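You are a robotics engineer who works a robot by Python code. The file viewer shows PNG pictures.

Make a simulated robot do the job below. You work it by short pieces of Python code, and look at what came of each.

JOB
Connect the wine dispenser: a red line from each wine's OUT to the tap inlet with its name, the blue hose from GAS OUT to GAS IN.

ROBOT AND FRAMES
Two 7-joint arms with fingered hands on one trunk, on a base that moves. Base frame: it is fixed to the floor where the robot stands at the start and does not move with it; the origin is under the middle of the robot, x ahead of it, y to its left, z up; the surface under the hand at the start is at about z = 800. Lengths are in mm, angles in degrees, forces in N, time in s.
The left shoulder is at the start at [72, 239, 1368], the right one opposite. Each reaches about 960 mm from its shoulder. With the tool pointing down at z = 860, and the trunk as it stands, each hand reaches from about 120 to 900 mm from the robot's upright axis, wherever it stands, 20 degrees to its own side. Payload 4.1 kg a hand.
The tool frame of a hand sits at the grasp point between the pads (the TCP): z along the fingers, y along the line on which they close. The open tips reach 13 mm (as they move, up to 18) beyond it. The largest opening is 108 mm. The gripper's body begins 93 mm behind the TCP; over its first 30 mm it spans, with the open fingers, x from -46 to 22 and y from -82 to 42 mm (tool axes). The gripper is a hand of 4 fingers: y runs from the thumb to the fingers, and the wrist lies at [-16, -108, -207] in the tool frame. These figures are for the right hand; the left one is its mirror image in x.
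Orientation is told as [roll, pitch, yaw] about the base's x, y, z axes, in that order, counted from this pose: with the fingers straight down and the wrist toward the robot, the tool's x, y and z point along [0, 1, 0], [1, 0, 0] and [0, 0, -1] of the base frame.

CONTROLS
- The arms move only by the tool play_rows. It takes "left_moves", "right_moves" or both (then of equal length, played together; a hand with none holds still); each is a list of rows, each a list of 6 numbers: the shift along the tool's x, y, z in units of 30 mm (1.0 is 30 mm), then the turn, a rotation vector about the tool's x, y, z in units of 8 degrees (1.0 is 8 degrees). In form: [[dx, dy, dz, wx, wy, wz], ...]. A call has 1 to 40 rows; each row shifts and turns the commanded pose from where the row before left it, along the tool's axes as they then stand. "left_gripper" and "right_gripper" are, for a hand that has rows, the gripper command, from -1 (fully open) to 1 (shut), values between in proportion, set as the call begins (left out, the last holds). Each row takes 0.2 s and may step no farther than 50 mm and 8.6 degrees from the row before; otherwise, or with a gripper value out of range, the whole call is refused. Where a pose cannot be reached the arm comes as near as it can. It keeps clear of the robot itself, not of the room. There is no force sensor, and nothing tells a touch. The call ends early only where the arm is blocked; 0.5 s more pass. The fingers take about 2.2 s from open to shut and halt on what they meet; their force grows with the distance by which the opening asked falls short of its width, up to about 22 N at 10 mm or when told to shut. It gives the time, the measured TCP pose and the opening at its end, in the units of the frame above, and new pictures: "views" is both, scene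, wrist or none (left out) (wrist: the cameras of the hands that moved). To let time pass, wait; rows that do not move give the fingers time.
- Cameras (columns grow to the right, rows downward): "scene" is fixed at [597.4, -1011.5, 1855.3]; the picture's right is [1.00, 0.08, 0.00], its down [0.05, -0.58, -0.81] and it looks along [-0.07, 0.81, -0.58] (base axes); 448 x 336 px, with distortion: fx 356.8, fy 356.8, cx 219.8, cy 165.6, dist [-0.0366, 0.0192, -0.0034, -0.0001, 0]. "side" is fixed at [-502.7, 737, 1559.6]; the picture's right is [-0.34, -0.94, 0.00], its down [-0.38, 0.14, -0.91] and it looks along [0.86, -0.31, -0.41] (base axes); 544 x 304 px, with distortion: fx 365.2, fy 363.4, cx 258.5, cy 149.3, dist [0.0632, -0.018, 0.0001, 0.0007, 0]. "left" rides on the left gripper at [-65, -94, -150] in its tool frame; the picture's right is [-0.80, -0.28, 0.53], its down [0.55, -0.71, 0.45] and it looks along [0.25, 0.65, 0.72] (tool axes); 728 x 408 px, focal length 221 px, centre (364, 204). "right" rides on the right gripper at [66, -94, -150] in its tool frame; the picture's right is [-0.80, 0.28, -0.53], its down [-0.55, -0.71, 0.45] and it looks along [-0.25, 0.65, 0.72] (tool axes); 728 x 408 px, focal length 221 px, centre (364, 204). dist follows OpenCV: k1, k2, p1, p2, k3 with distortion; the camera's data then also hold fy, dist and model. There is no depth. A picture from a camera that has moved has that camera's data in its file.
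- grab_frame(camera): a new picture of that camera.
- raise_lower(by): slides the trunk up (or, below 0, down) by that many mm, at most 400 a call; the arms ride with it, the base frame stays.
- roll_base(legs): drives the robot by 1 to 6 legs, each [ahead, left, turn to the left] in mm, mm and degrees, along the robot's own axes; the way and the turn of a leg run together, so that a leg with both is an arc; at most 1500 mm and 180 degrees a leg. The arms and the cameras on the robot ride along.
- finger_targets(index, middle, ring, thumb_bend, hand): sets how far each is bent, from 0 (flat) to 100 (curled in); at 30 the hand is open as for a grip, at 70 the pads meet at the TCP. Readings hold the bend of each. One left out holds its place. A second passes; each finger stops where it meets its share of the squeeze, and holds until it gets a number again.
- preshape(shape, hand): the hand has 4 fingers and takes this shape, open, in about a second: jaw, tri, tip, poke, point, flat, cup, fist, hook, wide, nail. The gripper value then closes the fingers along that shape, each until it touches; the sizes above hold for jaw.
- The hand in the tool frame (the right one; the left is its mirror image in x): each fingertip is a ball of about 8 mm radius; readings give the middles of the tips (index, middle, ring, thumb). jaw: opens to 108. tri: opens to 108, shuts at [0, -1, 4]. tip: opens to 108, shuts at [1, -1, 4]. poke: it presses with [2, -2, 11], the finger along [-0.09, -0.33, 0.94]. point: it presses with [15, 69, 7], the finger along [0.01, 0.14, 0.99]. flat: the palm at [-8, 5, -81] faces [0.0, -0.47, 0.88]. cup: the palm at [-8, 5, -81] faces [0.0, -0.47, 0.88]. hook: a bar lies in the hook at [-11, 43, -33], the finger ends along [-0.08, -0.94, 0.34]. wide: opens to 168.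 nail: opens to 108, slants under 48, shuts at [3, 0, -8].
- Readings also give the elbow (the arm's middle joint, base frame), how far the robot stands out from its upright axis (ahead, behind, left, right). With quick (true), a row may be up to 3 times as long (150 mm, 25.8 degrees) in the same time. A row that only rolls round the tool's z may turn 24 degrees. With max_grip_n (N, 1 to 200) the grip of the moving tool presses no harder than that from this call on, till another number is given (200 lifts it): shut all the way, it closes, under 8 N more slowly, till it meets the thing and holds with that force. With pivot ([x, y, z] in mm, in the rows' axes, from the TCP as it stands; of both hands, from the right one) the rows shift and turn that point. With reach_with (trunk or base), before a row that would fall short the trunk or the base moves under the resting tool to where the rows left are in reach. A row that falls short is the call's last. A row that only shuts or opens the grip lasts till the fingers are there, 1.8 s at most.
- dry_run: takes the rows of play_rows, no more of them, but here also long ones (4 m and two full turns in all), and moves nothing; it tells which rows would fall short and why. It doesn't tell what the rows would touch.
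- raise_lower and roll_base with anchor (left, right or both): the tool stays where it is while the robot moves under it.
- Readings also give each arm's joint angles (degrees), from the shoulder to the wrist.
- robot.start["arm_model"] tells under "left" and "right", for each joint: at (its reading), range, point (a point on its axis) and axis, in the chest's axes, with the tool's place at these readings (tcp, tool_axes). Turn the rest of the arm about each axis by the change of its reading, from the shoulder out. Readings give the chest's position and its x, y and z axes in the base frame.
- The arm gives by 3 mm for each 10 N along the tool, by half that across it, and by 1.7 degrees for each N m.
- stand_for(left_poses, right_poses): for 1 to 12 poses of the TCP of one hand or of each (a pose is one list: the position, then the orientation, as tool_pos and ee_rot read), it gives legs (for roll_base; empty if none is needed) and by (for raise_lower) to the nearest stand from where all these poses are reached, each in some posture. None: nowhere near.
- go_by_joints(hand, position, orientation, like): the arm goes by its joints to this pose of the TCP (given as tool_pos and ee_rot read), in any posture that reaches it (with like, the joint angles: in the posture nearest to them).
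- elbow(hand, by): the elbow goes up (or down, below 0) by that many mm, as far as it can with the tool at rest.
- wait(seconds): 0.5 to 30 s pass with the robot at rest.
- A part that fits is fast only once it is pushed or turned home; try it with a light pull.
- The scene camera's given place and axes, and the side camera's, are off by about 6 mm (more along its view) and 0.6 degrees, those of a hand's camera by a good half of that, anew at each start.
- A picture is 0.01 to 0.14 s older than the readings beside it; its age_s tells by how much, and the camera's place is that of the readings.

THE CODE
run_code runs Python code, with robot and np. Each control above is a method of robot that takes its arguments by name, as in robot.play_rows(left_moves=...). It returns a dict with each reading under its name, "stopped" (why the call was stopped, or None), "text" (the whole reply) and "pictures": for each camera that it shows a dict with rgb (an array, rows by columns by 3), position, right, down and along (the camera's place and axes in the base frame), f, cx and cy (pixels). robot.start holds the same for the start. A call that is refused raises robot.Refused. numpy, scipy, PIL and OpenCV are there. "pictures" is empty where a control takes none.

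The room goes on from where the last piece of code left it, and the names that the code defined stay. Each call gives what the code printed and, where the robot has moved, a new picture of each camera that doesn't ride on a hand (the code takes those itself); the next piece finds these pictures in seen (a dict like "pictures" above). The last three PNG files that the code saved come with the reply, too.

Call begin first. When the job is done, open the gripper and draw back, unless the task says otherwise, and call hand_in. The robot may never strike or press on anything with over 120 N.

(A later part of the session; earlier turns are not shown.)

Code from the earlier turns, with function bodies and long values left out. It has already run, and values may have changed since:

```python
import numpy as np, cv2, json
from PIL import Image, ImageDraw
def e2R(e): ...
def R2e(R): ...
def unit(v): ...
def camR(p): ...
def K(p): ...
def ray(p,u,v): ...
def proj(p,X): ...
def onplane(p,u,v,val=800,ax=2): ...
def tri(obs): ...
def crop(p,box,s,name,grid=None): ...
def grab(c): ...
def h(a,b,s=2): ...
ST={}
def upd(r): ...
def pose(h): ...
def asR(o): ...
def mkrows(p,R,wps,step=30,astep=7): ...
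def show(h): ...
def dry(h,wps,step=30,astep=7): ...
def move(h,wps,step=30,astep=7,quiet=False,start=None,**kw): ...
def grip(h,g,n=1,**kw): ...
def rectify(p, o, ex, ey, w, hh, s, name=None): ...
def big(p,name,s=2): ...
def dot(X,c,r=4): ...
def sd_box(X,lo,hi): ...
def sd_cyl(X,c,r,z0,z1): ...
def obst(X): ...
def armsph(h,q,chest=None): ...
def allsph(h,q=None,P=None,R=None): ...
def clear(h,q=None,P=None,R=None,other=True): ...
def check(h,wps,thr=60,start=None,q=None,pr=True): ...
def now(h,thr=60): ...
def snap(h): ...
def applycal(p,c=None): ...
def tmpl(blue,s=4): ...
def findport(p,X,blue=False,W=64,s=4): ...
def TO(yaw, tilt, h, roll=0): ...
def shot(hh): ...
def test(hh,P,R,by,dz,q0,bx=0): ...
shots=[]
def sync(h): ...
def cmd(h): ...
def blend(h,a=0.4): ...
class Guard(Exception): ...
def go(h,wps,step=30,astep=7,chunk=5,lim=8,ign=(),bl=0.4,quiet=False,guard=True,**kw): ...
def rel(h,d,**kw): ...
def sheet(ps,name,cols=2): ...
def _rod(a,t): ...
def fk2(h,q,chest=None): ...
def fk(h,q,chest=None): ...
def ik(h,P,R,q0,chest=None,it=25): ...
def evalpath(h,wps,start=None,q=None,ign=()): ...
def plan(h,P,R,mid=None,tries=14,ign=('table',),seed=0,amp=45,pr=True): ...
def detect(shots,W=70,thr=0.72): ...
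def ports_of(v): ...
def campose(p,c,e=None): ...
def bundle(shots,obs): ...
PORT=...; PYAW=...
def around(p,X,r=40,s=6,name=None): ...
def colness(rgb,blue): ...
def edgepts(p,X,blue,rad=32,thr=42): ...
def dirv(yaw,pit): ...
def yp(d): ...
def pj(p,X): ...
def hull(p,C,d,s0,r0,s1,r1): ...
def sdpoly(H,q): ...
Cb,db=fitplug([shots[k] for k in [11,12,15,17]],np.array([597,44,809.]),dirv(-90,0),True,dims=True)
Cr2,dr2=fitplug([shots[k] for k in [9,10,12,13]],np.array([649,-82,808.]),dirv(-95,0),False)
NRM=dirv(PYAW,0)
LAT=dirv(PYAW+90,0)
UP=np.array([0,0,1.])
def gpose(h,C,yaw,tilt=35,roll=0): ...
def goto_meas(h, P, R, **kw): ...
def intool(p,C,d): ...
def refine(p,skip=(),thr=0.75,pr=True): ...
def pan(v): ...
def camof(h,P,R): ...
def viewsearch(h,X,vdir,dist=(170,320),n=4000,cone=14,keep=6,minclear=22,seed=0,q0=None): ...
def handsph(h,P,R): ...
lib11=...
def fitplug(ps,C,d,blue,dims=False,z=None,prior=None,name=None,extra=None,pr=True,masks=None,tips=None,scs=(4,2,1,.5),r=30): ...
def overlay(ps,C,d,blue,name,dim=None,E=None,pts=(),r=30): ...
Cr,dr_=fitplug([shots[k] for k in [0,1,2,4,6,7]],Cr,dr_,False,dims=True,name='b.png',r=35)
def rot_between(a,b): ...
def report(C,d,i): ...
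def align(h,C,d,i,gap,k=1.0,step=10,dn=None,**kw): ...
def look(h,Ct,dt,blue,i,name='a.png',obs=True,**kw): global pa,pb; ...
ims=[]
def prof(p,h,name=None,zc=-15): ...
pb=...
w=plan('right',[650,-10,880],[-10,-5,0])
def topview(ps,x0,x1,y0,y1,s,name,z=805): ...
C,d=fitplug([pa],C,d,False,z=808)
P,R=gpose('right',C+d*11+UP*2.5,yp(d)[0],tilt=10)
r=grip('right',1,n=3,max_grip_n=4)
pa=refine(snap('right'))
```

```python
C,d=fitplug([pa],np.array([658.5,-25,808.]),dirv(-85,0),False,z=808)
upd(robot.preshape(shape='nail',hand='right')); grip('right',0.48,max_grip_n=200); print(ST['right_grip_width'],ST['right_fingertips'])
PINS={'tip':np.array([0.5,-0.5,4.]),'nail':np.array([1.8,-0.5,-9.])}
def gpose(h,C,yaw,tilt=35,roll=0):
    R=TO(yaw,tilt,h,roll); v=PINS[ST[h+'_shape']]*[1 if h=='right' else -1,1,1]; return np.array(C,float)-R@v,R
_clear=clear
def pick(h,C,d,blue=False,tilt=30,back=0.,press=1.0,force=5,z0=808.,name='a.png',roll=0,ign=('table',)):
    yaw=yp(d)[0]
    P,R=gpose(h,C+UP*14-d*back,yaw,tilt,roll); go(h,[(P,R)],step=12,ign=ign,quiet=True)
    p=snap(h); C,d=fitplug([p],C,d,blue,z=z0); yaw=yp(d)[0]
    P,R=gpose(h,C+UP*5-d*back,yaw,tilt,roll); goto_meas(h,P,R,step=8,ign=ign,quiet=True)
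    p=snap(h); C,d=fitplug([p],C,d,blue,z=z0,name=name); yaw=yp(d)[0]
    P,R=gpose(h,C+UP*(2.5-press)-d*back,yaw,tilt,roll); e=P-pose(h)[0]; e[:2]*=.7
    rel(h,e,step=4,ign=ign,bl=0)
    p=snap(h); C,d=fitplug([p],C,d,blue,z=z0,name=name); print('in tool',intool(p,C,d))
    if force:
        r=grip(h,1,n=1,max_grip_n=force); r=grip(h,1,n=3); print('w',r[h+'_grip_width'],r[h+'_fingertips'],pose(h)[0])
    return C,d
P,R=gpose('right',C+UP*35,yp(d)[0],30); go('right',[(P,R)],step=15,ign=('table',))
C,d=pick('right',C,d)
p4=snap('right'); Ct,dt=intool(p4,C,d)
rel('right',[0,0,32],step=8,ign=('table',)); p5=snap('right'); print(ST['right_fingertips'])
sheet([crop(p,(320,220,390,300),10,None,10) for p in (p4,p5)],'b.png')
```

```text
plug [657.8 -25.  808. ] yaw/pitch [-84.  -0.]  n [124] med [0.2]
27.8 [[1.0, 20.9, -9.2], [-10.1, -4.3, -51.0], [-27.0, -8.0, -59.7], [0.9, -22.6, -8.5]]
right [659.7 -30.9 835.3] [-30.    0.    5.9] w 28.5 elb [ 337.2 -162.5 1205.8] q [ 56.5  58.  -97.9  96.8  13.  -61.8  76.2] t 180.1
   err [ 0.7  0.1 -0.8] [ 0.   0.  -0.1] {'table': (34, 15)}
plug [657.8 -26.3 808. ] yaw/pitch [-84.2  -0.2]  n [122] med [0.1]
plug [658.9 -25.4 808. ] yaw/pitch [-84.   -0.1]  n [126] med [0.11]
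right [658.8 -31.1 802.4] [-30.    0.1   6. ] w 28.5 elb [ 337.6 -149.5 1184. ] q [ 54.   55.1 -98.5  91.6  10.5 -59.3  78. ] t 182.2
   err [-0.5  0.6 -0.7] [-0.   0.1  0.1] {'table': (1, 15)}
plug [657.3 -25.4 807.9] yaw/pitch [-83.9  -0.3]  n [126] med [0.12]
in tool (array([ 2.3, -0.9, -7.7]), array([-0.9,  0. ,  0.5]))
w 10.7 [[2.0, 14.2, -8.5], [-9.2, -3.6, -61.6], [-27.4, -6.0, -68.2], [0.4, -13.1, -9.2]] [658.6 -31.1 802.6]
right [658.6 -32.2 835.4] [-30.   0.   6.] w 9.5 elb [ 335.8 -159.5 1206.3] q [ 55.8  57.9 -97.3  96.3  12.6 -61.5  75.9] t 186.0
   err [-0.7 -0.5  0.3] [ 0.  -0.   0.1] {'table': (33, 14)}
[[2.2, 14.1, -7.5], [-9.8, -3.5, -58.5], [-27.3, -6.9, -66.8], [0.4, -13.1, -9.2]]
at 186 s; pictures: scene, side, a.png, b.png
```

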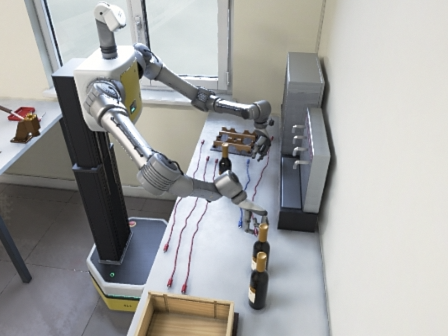

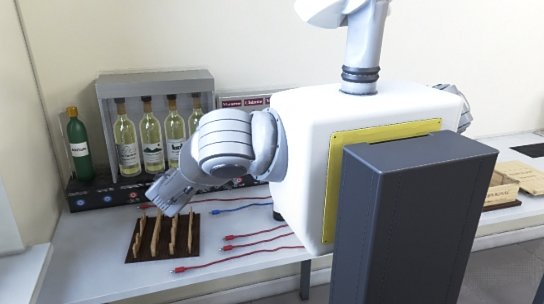

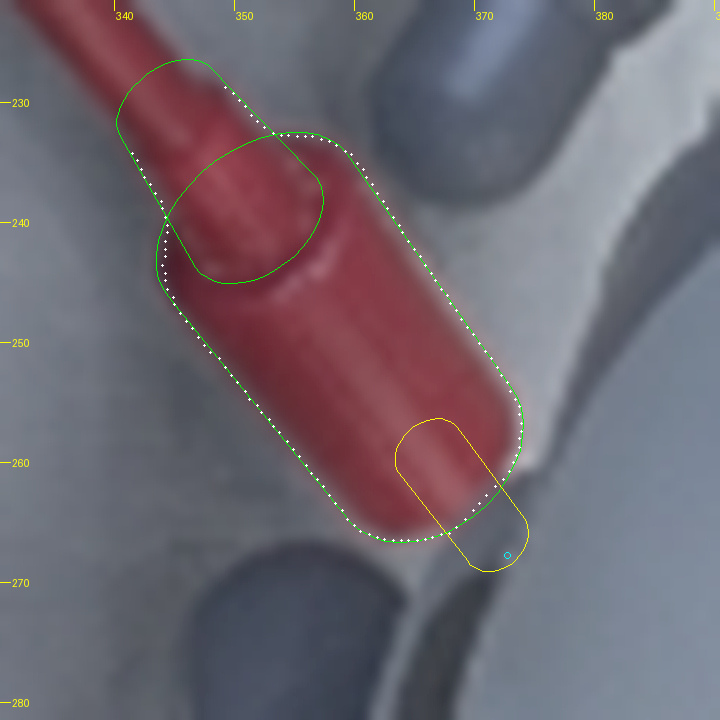

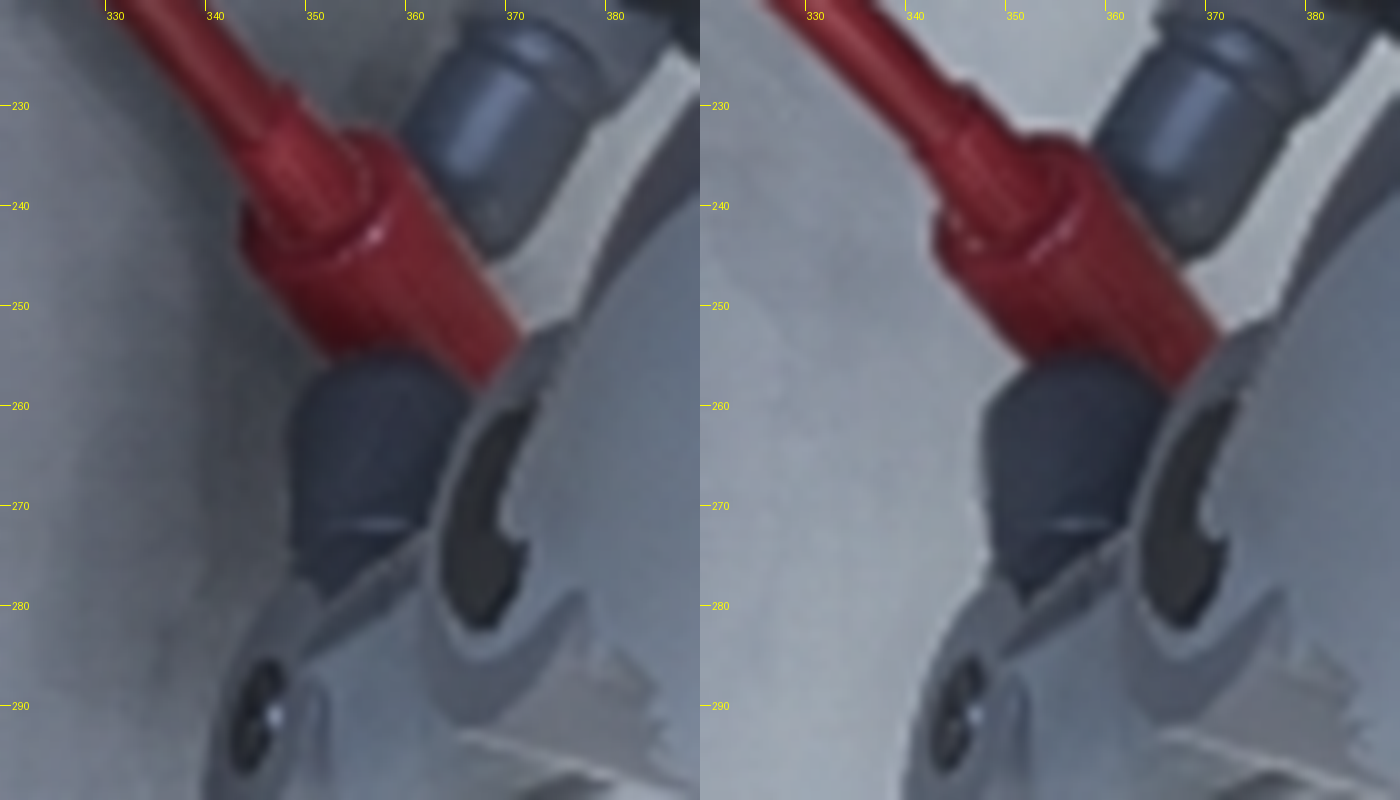

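```python
P,R=gpose('right',PORT[1]-NRM*58+UP*2,PYAW,30)
w=plan('right',P,R,mid=[670,70,875],tries=30,amp=20)
go('right',w,step=25,astep=7,chunk=10,ign=('table',))
C,d,Ct,dt=look('right',Ct,dt,False,1); big(pb,'b.png'); print(ST['right_fingertips'])
```

```text
plan right {'err': np.float64(0.0), 'marg': np.float64(42.0), 'clear': np.float64(39.0), 'ck': ('plinth', 12, 11), 'speed': np.float64(7.0), 'q': array([  64.,   47., -105.,   78.,   -4.,    4.,   41.]), 'n': np.int64(12), 'endm': np.float64(42.0), 'elb': array([ 394., -100., 1207.])}
right [703.1 186.7 836. ] [-30.2  -0.1  86.3] w 8.9 elb [ 389.2 -102.4 1208.1] q [  63.7   48.4 -103.8   79.5   -4.1    2.9   40.3] t 194.2
   err [-1.4  0.4  0.6] [ 0.1 -0.2 -0.1] {'table': (33, 14)}
plug [693.1 185.5 839.8] yaw/pitch [10.6 -2.2]  n [76, 0] med [0.11]
tip rel port (n,lat,up) [-37.3   5.6  -1.5] yaw err 14.2 pitch -2.2
in tool [ 6.6 -2.  -7.9] [-82.  25.  52.] w 8.9
[[2.5, 14.3, -7.1], [-9.2, -3.5, -57.9], [-27.0, -6.7, -66.0], [1.3, -13.3, -9.7]]
at 195 s; pictures: scene, side, a.png, b.png
```

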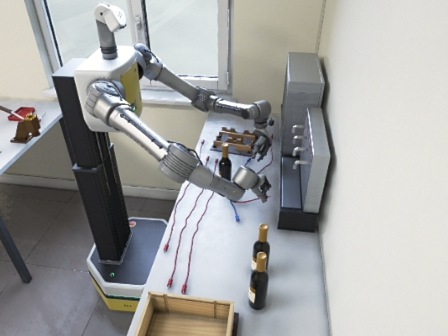

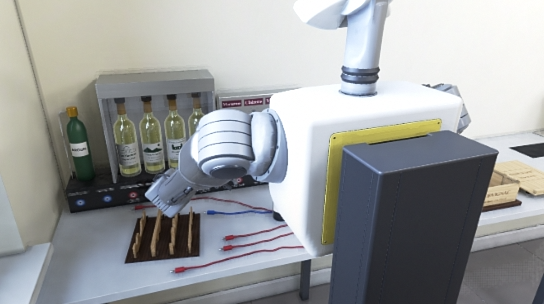

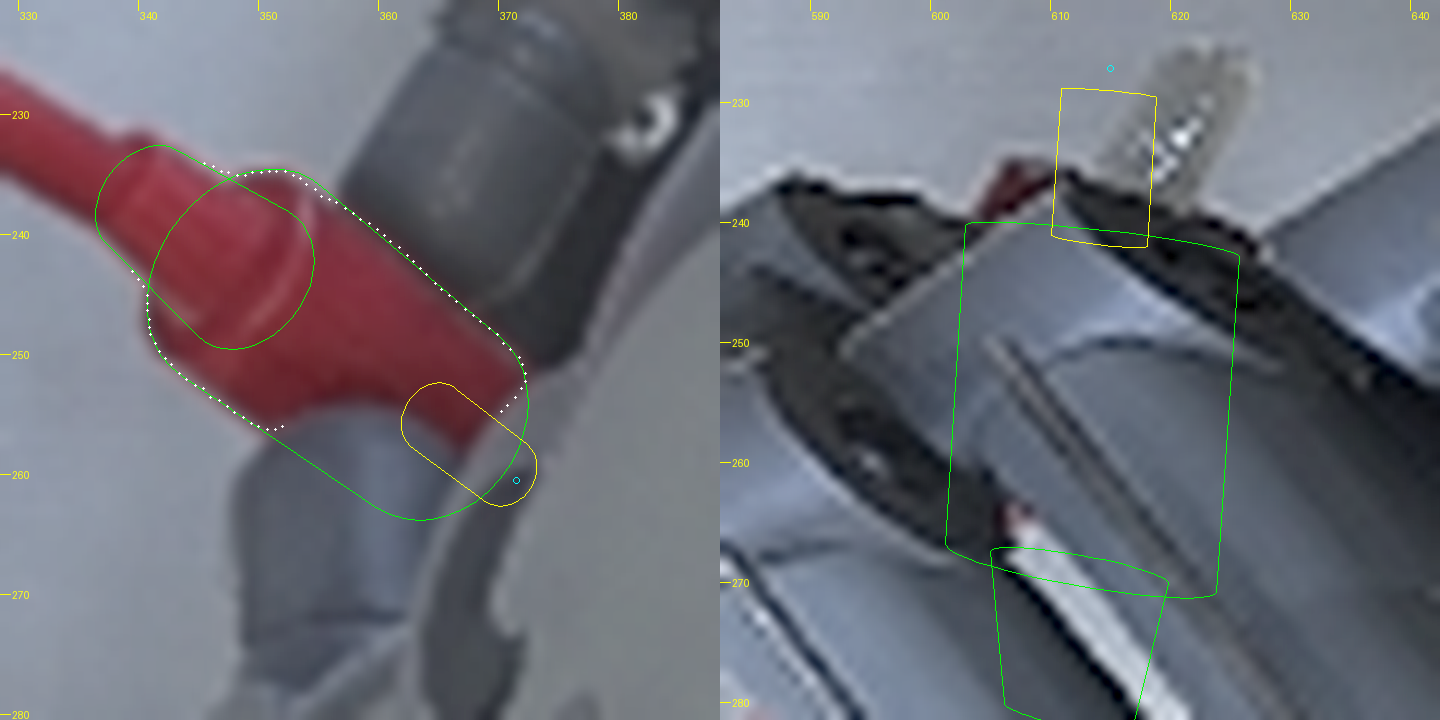

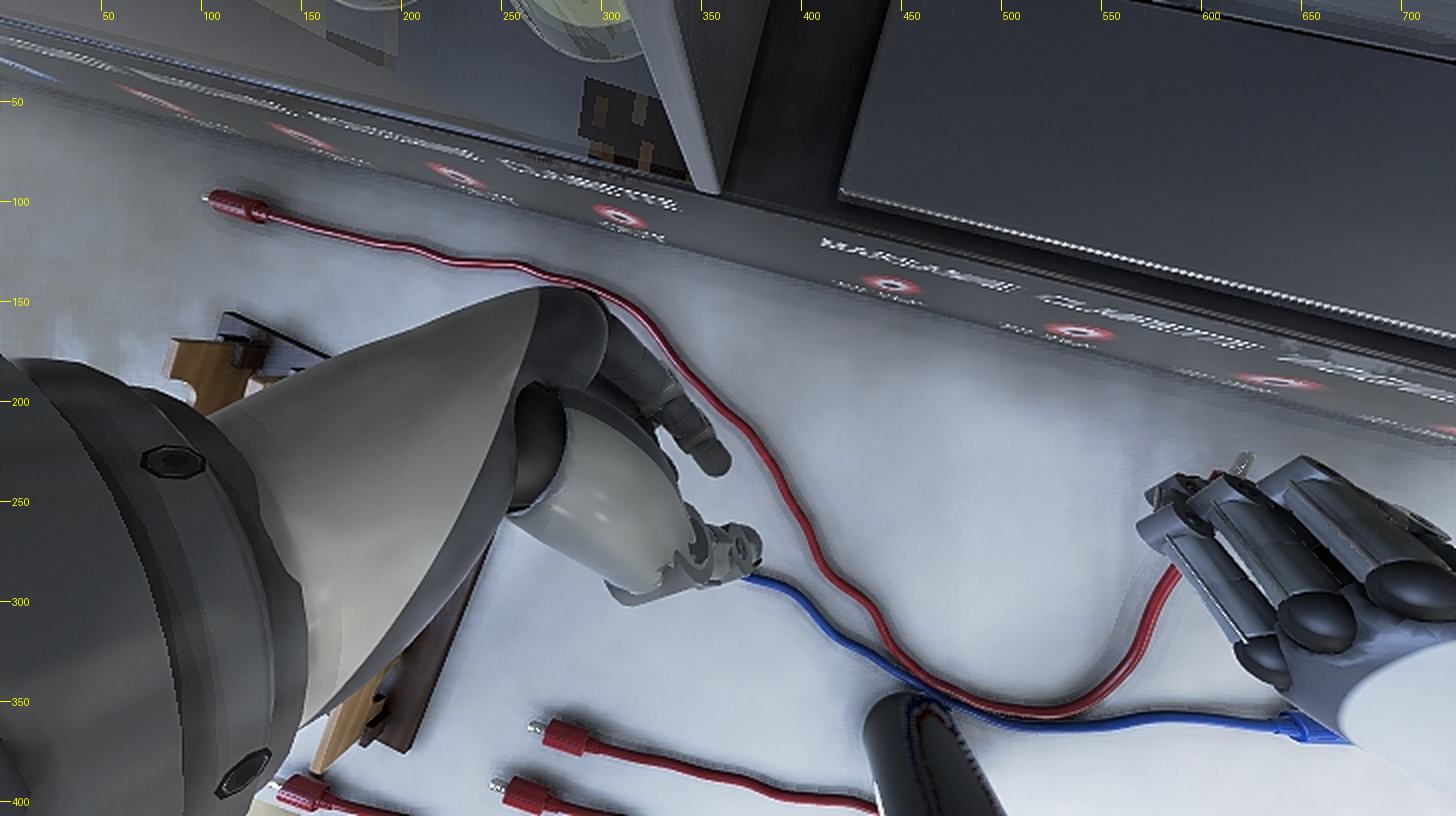

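```python
C,d=fitplug([pa,pb],pa['P']+pa['R']@np.array([2.3,-.9,-7.7]),dirv(-2,8),False,tips=[None,(623.6,226.0)],name='a.png',prior=[.3,.3,.3,.02,.02]); report(C,d,1)
Ct,dt=intool(pa,C,d); print(Ct,dt*100)
for nm,uv in [('ringcorner',(653,228.5)),('midcorner',(611,237.5))]:
    o,rd=ray(pb,*uv); o=(o-pa['P'])@pa['R']; rd=rd@pa['R']
    print(nm,[(o+rd*(y-o[1])/rd[1]).round(1) for y in (30,35,40)])
```

```text
plug [695.4 186.  839.4] yaw/pitch [4. 8.]  n [83, 0] med [0.15]
tip rel port (n,lat,up) [-34.7   3.2   2.8] yaw err 7.6 pitch 8.0
[ 4.9 -1.3 -6.4] [-91.8  13.2  37.3]
ringcorner [array([-42.2,  30. , -37.4]), array([-44. ,  35. , -41.5]), array([-45.7,  40. , -45.7])]
midcorner [array([-18.5,  30. , -22.3]), array([-20.9,  35. , -26.8]), array([-23.3,  40. , -31.4])]
at 195 s; pictures: a.png
```

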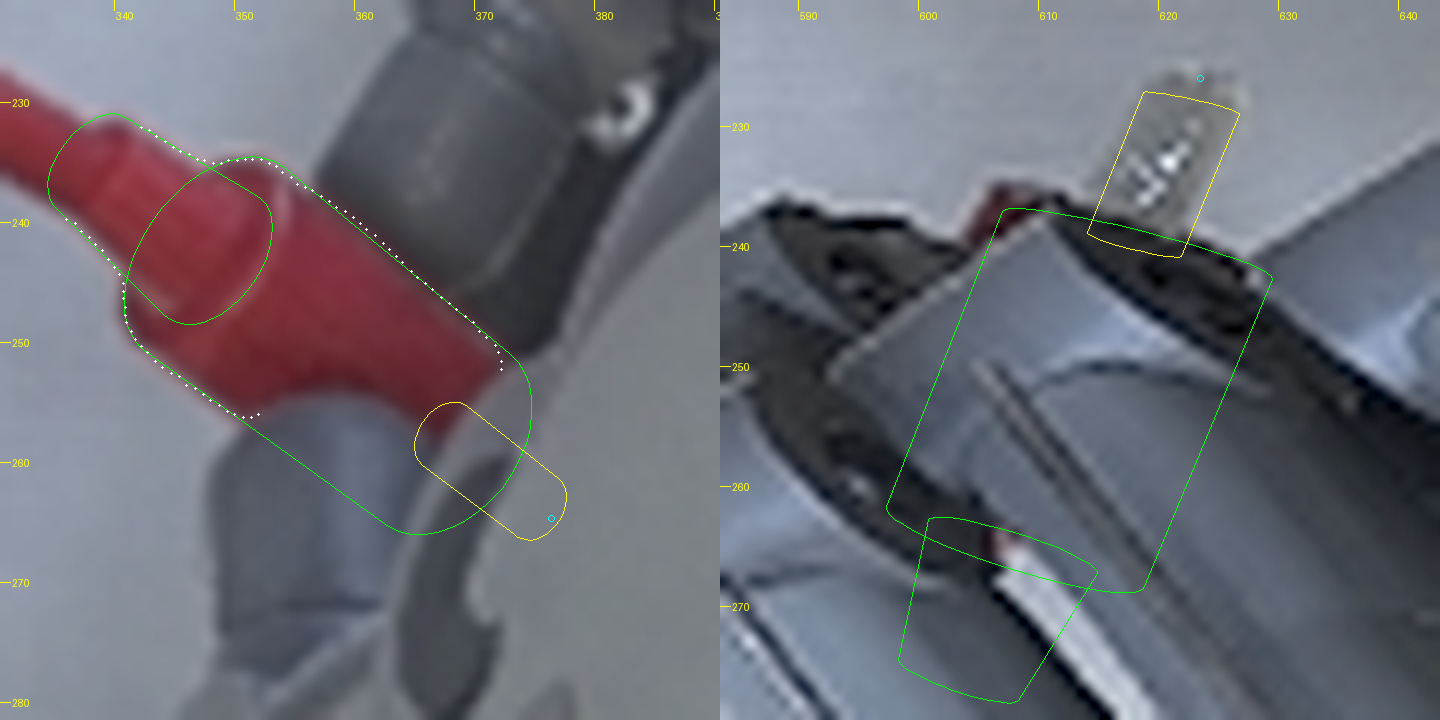

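```python
REL={False:[4.7,3.8,9.5],True:[5.0,4.2,9.5]}
def pinch(h):
    P,R=cmd(h); return P+R@(PINS[ST[h+'_shape']]*[1 if h=='right' else -1,1,1])
c0=pinch('right'); print(c0)
c1=np.array([c0[0]-8,c0[1]-20,811.0])
go('right',[gpose('right',c1,PYAW,30)+(10,),gpose('right',c1-UP*.5,PYAW,50)],astep=5,ign=('table',),chunk=12)
go('right',[gpose('right',c0+[0,-4,0],PYAW-5,50)],step=8,ign=('table',),chunk=12)
pa=refine(snap('right'),skip=(1,)); pb=refine(snap('left')); big(pb,'b.png')
C=pa['P']+pa['R']@np.array([2.3,-.9,-7.7]); d=dirv(PYAW,3)
C,d=fitplug([pa,pb],C,d,False,name='a.png',prior=[.5,.5,.5,.05,.05]); report(C,d,1); print(intool(pa,C,d))
```

```text
[697.9 186.3 842.5]
right [698.9 166.5 807.1] [-49.9   0.   86.7] w 9.6 elb [ 295.1 -123.1 1082.2] q [ 36.2  45.2 -71.2  78.8 -22.3  -2.8  19. ] t 199.5
   err [1.  0.2 1. ] [0.  0.1 0.3] {'table': (2, 14)}
right [703.6 181.3 836. ] [-49.9   0.2  81.3] w 9.0 elb [ 313.9 -121.1 1101.7] q [ 40.7  46.4 -76.   84.9 -18.9 -14.   22.8] t 200.9
   err [-2.3 -0.3 -2.1] [-0.2  0.1 -0.1] {'table': (31, 14)}
refine right [(0, 0.95), (3, 0.94), (4, 0.92)] e [-0.3 -1.  -0.7 -0.   0.   0. ] res 0.5
refine left [(1, 0.86), (2, 0.89), (3, 0.9), (4, 0.87), (5, 0.85), (6, 0.8), (7, 0.77)] e [-0.4 -0.8  0.   0.1 -0.  -0.1] res 1.1
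plug [696.8 181.8 835.1] yaw/pitch [-1.4  5.9]  n [67, 42] med [0.21, 0.28]
tip rel port (n,lat,up) [-32.8  -3.4  -2.3] yaw err 2.2 pitch 5.9
(array([ 4.4,  0.5, -5. ]), array([-0.7,  0.1,  0.7]))
at 201 s; pictures: scene, side, b.png, a.png
```

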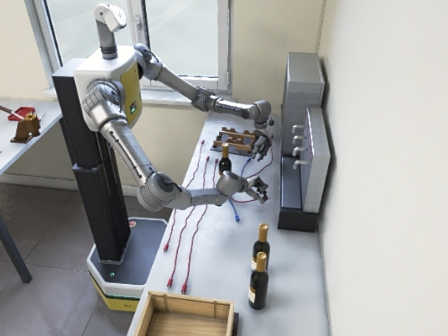

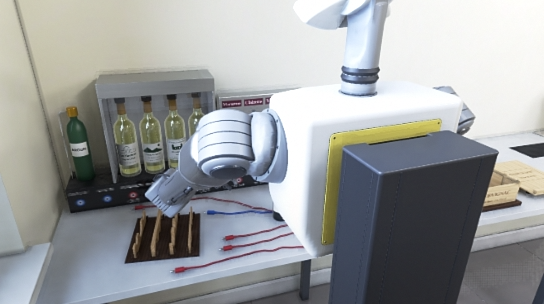

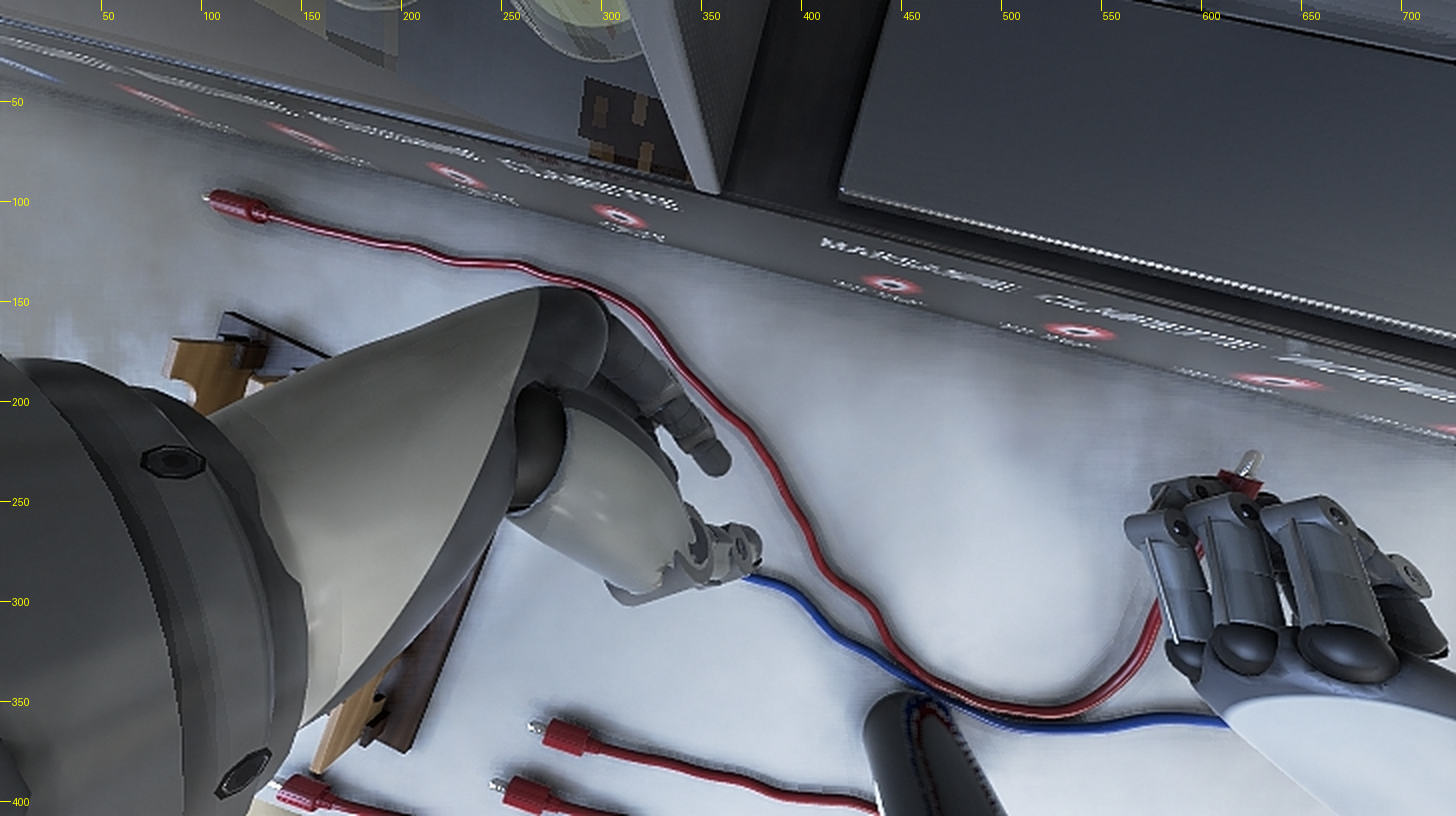

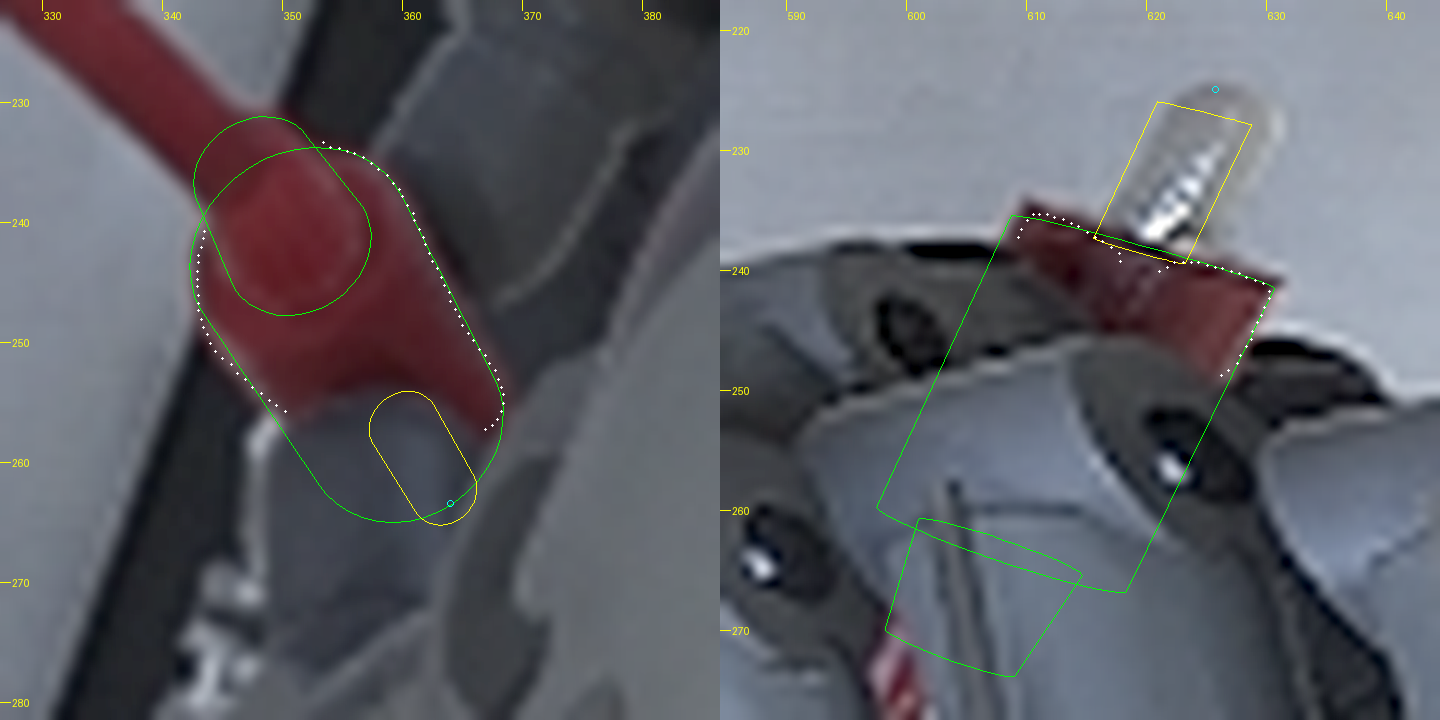

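```python
lib11=lib11.replace("lb/2,2.5,lb/2+lp-2,2.5","lb/2,PINR[blue],lb/2+lp-PINR[blue],PINR[blue]").replace("REL={False:[4.1,3.5,10.],True:[4.8,4.0,10.]}","REL={False:[4.7,3.8,9.5],True:[5.0,4.2,9.5]}; PINR={False:3.1,True:1.8}")
open('lib11.py','w').write(lib11); exec(lib11)
C,d=fitplug([pa,pb],C,d,False,tips=[None,(627,224.9)]); report(C,d,1); Ct,dt=intool(pa,C,d)
align('right',C,d,1,8,k=0.6)
C,d,Ct,dt=look('right',Ct,dt,False,1)
overlay([pa,pb],C,d,False,'b.png',pts=[PORT[1]],r=40)
```

```text
plug [697.  181.9 835. ] yaw/pitch [-2.7  6.8]  n [70, 40] med [0.24, 0.21]
tip rel port (n,lat,up) [-32.6  -4.   -2. ] yaw err 0.9 pitch 6.8
right [730.9 183.9 840.3] [-46.2   0.4  81. ] w 9.0 elb [ 346.3 -109.7 1127.6] q [ 48.1  45.9 -82.5  81.  -10.9 -11.5  24.2] t 201.9
   err [ 1.2 -0.2 -0.4] [ 0.  -0.3  0.2] {'plinth': (24, 12), 'table': (36, 14)}
plug [723.6 185.2 839.2] yaw/pitch [-4.9 10.7]  n [75, 35] med [0.49, 0.4]
tip rel port (n,lat,up) [-6.5  0.1  4. ] yaw err -1.2 pitch 10.7
in tool [ 4.7 -0.5 -4.2] [-81.   7.  58.] w 9.0
at 203 s; pictures: scene, side, a.png, b.png
```

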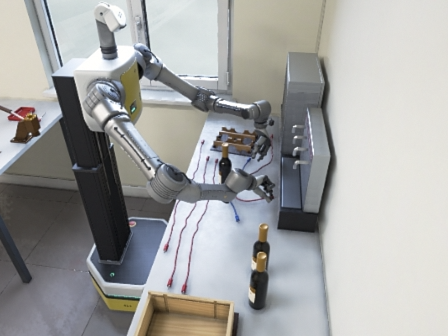

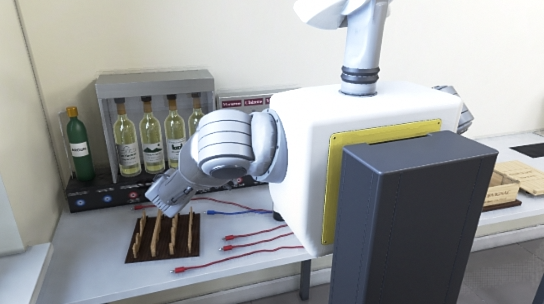

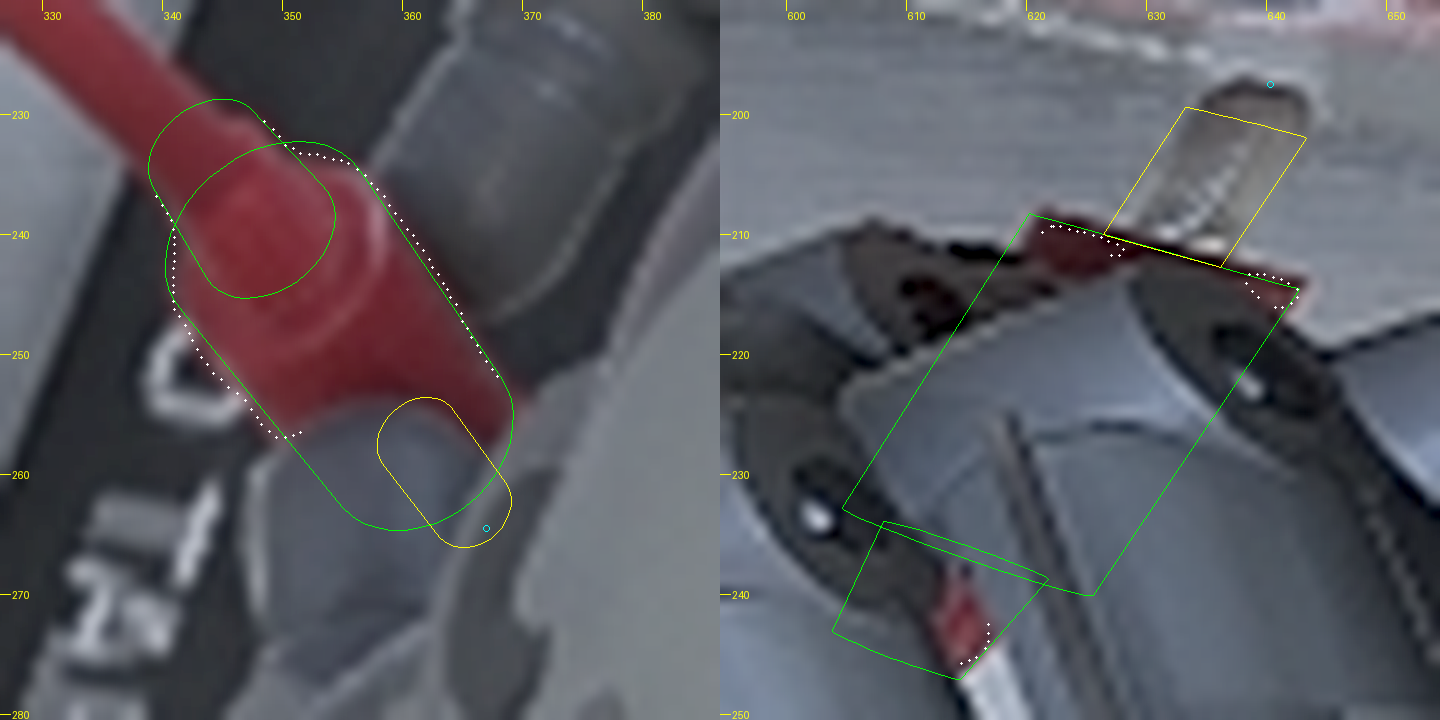

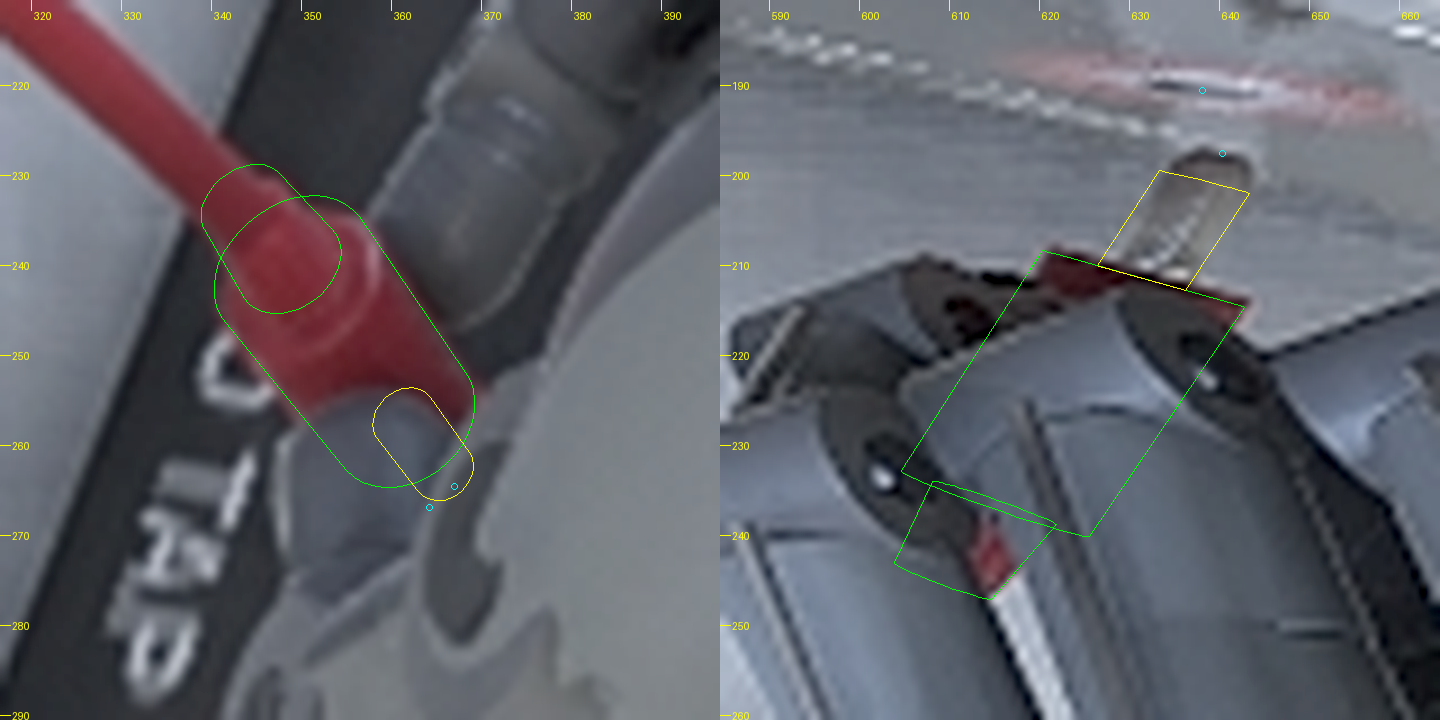

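```python
from scipy.ndimage import map_coordinates, gaussian_filter
_edge0=edgepts
def edgepts(p,X,blue,rad=32,thr=30):
    q=_edge0(p,X,blue,rad,thr)
    if not len(q): return q
    if 'g' not in p or p.get('gb')!=blue:
        m=colness(p['rgb'],blue); a=p['rgb'].astype(np.float32); p['gb']=blue
        p['g']=(gaussian_filter(m,1.0,order=(0,1)),gaussian_filter(m,1.0,order=(1,0)),[gaussian_filter(a[...,k],.55) for k in range(3)],gaussian_filter(m,.55))
    gx,gy,ch,m=p['g']; n=-np.c_[map_coordinates(gx,q.T[::-1],order=1),map_coordinates(gy,q.T[::-1],order=1)]; n/=np.linalg.norm(n,axis=1)[:,None]+1e-9
    t=np.arange(-2.0,2.01,.1); S=q[:,None]+n[:,None]*t[None,:,None]
    x0,y0=np.maximum(0,(q.min(0)-8).astype(int)); x1,y1=(q.max(0)+8).astype(int); co=[S[...,1]-y0,S[...,0]-x0]
    G=sum(np.gradient(map_coordinates(c[y0:y1,x0:x1],co,order=3,mode='nearest'),axis=1)**2 for c in ch)/3+np.minimum(0,np.gradient(map_coordinates(m[y0:y1,x0:x1],co,order=3,mode='nearest'),axis=1))**2*1.5
    j=G.argmax(1); ok=(j>1)&(j<len(t)-2)
    return (q+n*t[j][:,None])[ok]
Cr,dr_=fitplug([shots[k] for k in [0,1,2,4,6,7]],Cr,dr_,False,dims=True)
for ks in ([0,1,2],[4,6,7],[9,10,12,13]): fitplug([shots[k] for k in ks],*((Cr,dr_) if ks[0]<9 else (Cr2,dr2)),False,dims=True)
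fitplug([shots[k] for k in [12,15,17]],Cb,db,True,dims=True,name='b.png',r=45)
C1,d1=fitplug([pa,pb],C,d,False,dims=True,name='a.png'); report(C1,d1,1)
```

```text
plug [733.9 689.2 807.8] yaw/pitch [83.5  0. ] [ 7.2 25.8  4.4  3.1 11.9] n [90, 118, 173, 107, 159, 124] med [0.13, 0.11, 0.11, 0.08, 0.13, 0.09]
plug [733.6 689.3 808.1] yaw/pitch [83.9  0.4] [ 7.1 25.8  4.3  3.2 11.4] n [89, 117, 172] med [0.17, 0.09, 0.1]
plug [733.9 689.1 807.7] yaw/pitch [83.4 -0.3] [ 7.2 25.8  4.4  3.1 11.8] n [107, 159, 124] med [0.06, 0.12, 0.09]
plug [649.1 -80.7 807.1] yaw/pitch [-96.   -0.2] [ 7.  25.8  4.2  3.3  9.5] n [95, 93, 88, 101] med [0.21, 0.12, 0.48, 0.09]
plug [597.1  43.9 810.1] yaw/pitch [-92.4  -2.2] [ 7.  25.5  4.2  3.2 10.2] n [127, 233, 350] med [0.31, 0.24, 0.16]
plug [724.8 184.8 839.6] yaw/pitch [-5.  11.2] [ 7.4 25.   0.   4.1  8.3] n [64, 33] med [0.12, 0.21]
tip rel port (n,lat,up) [-5.3 -0.4  4.6] yaw err -1.4 pitch 11.2
at 203 s; pictures: b.png, a.png
```

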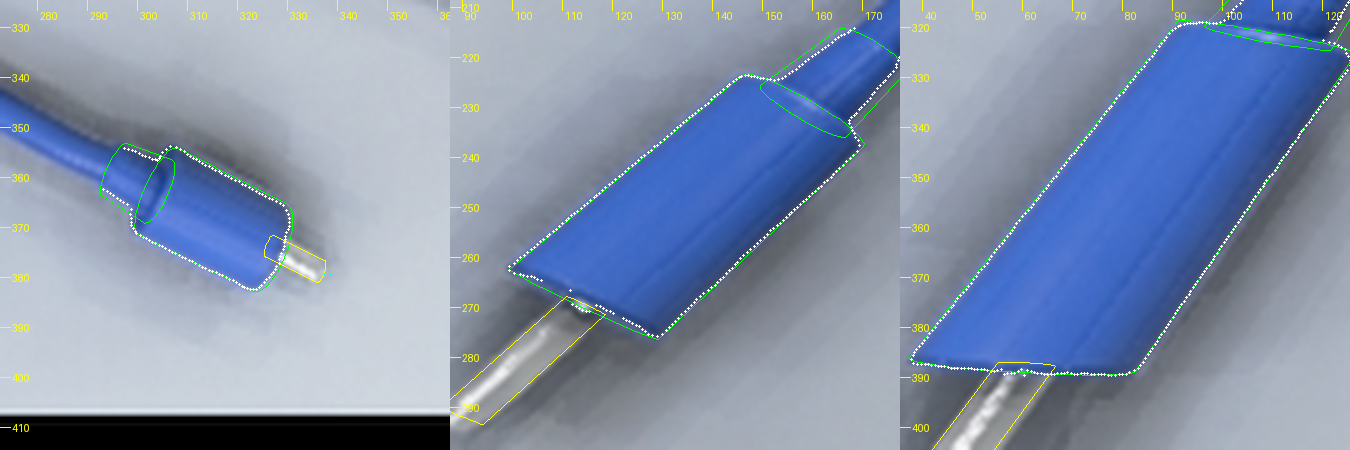

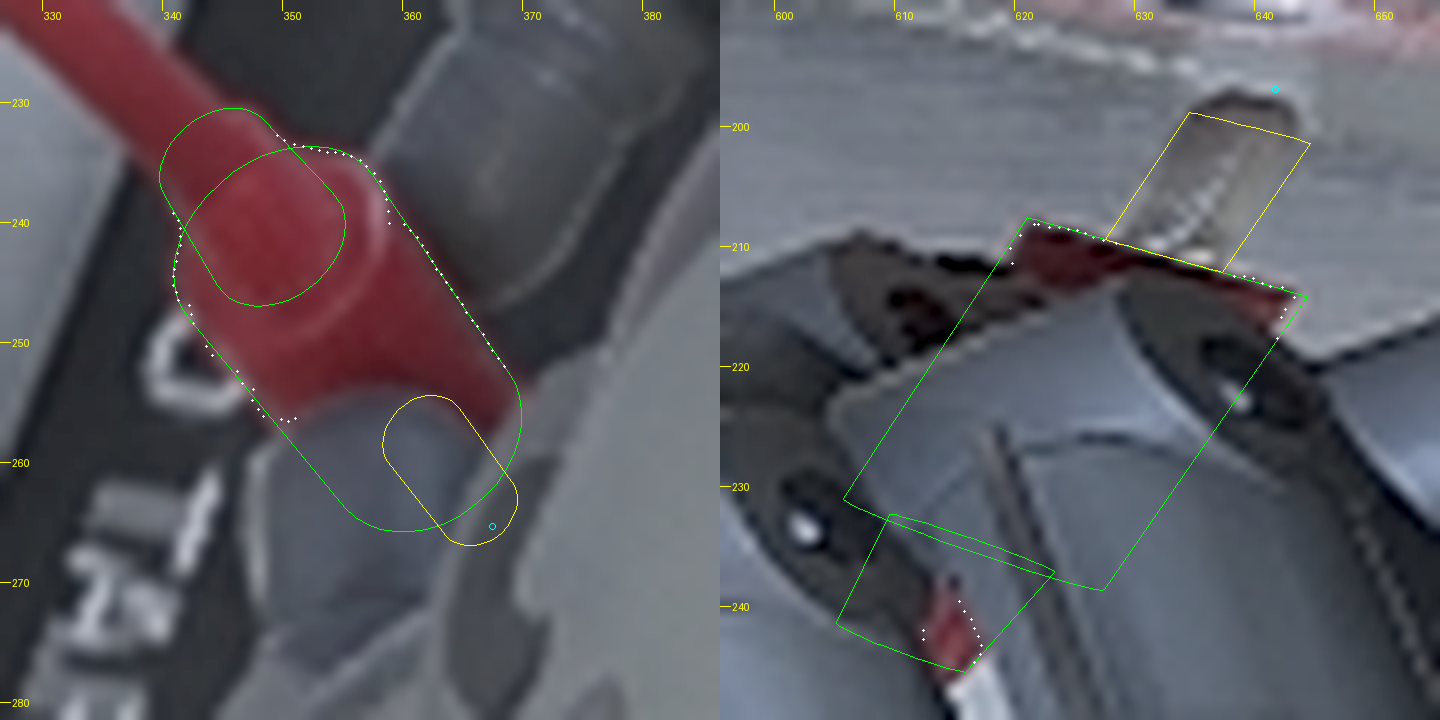

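```python
DIM={False:[7.05,25.6,13.9],True:[7.0,25.5,13.9]}; REL={False:[4.2,3.25,10.],True:[4.2,3.2,10.]}; TIP=26.7
C,d=fitplug([pa,pb],C1,d1,False,tips=[None,(640.3,197.3)]); report(C,d,1); Ct,dt=intool(pa,C,d)
align('right',C,d,1,3,k=0,step=5)
C,d,Ct,dt=look('right',Ct,dt,False,1,name='b.png')
e=pan(C+d*TIP-PORT[1])
if abs(e[1])<2.5 and abs(e[2])<2.5:
    rel('right',-LAT*e[1]*.8-UP*e[2]*.8+NRM*(3.5-e[0]),step=3,bl=0,ign=('table','plinth'))
    C,d,Ct,dt=look('right',Ct,dt,False,1)
```

```text
plug [724.2 185.  839.7] yaw/pitch [-3.  11.2]  n [69, 32] med [0.24, 0.24]
tip rel port (n,lat,up) [-6.   0.8  4.6] yaw err 0.6 pitch 11.2
right [732.5 182.1 835.5] [-46.2   0.4  81. ] w 0.2 elb [ 342.5 -105.5 1125.6] q [ 47.7  45.4 -82.1  79.8 -11.  -10.8  23.9] t 206.2
   err [-0.1 -1.1 -0.6] [ 0.  -0.3  0.2] {'plinth': (22, 14), 'table': (31, 15)}
plug [726.4 183.  835.1] yaw/pitch [-3.  11.2]  n [0, 0] med []
tip rel port (n,lat,up) [-3.7 -1.2  0. ] yaw err 0.6 pitch 11.2
in tool [ 4.  -0.6 -4. ] [-82.  10.  57.] w 0.2
right [741.2 183.3 836.3] [-46.2   0.4  81. ] w 0.2 elb [ 348.8 -102.6 1128.8] q [ 48.2  44.6 -82.2  78.  -10.5  -9.8  23.7] t 207.2
   err [ 1.3 -0.3  0.2] [ 0.  -0.3  0.2] {'plinth': (14, 14), 'table': (31, 15)}
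plug [735.1 184.1 836.4] yaw/pitch [-2.9 11.2]  n [0, 0] med []
tip rel port (n,lat,up) [4.9 0.5 1.4] yaw err 0.7 pitch 11.2
in tool [ 4.  -0.6 -4. ] [-82.  10.  57.] w 0.2
at 207 s; pictures: scene, side, b.png, a.png
```

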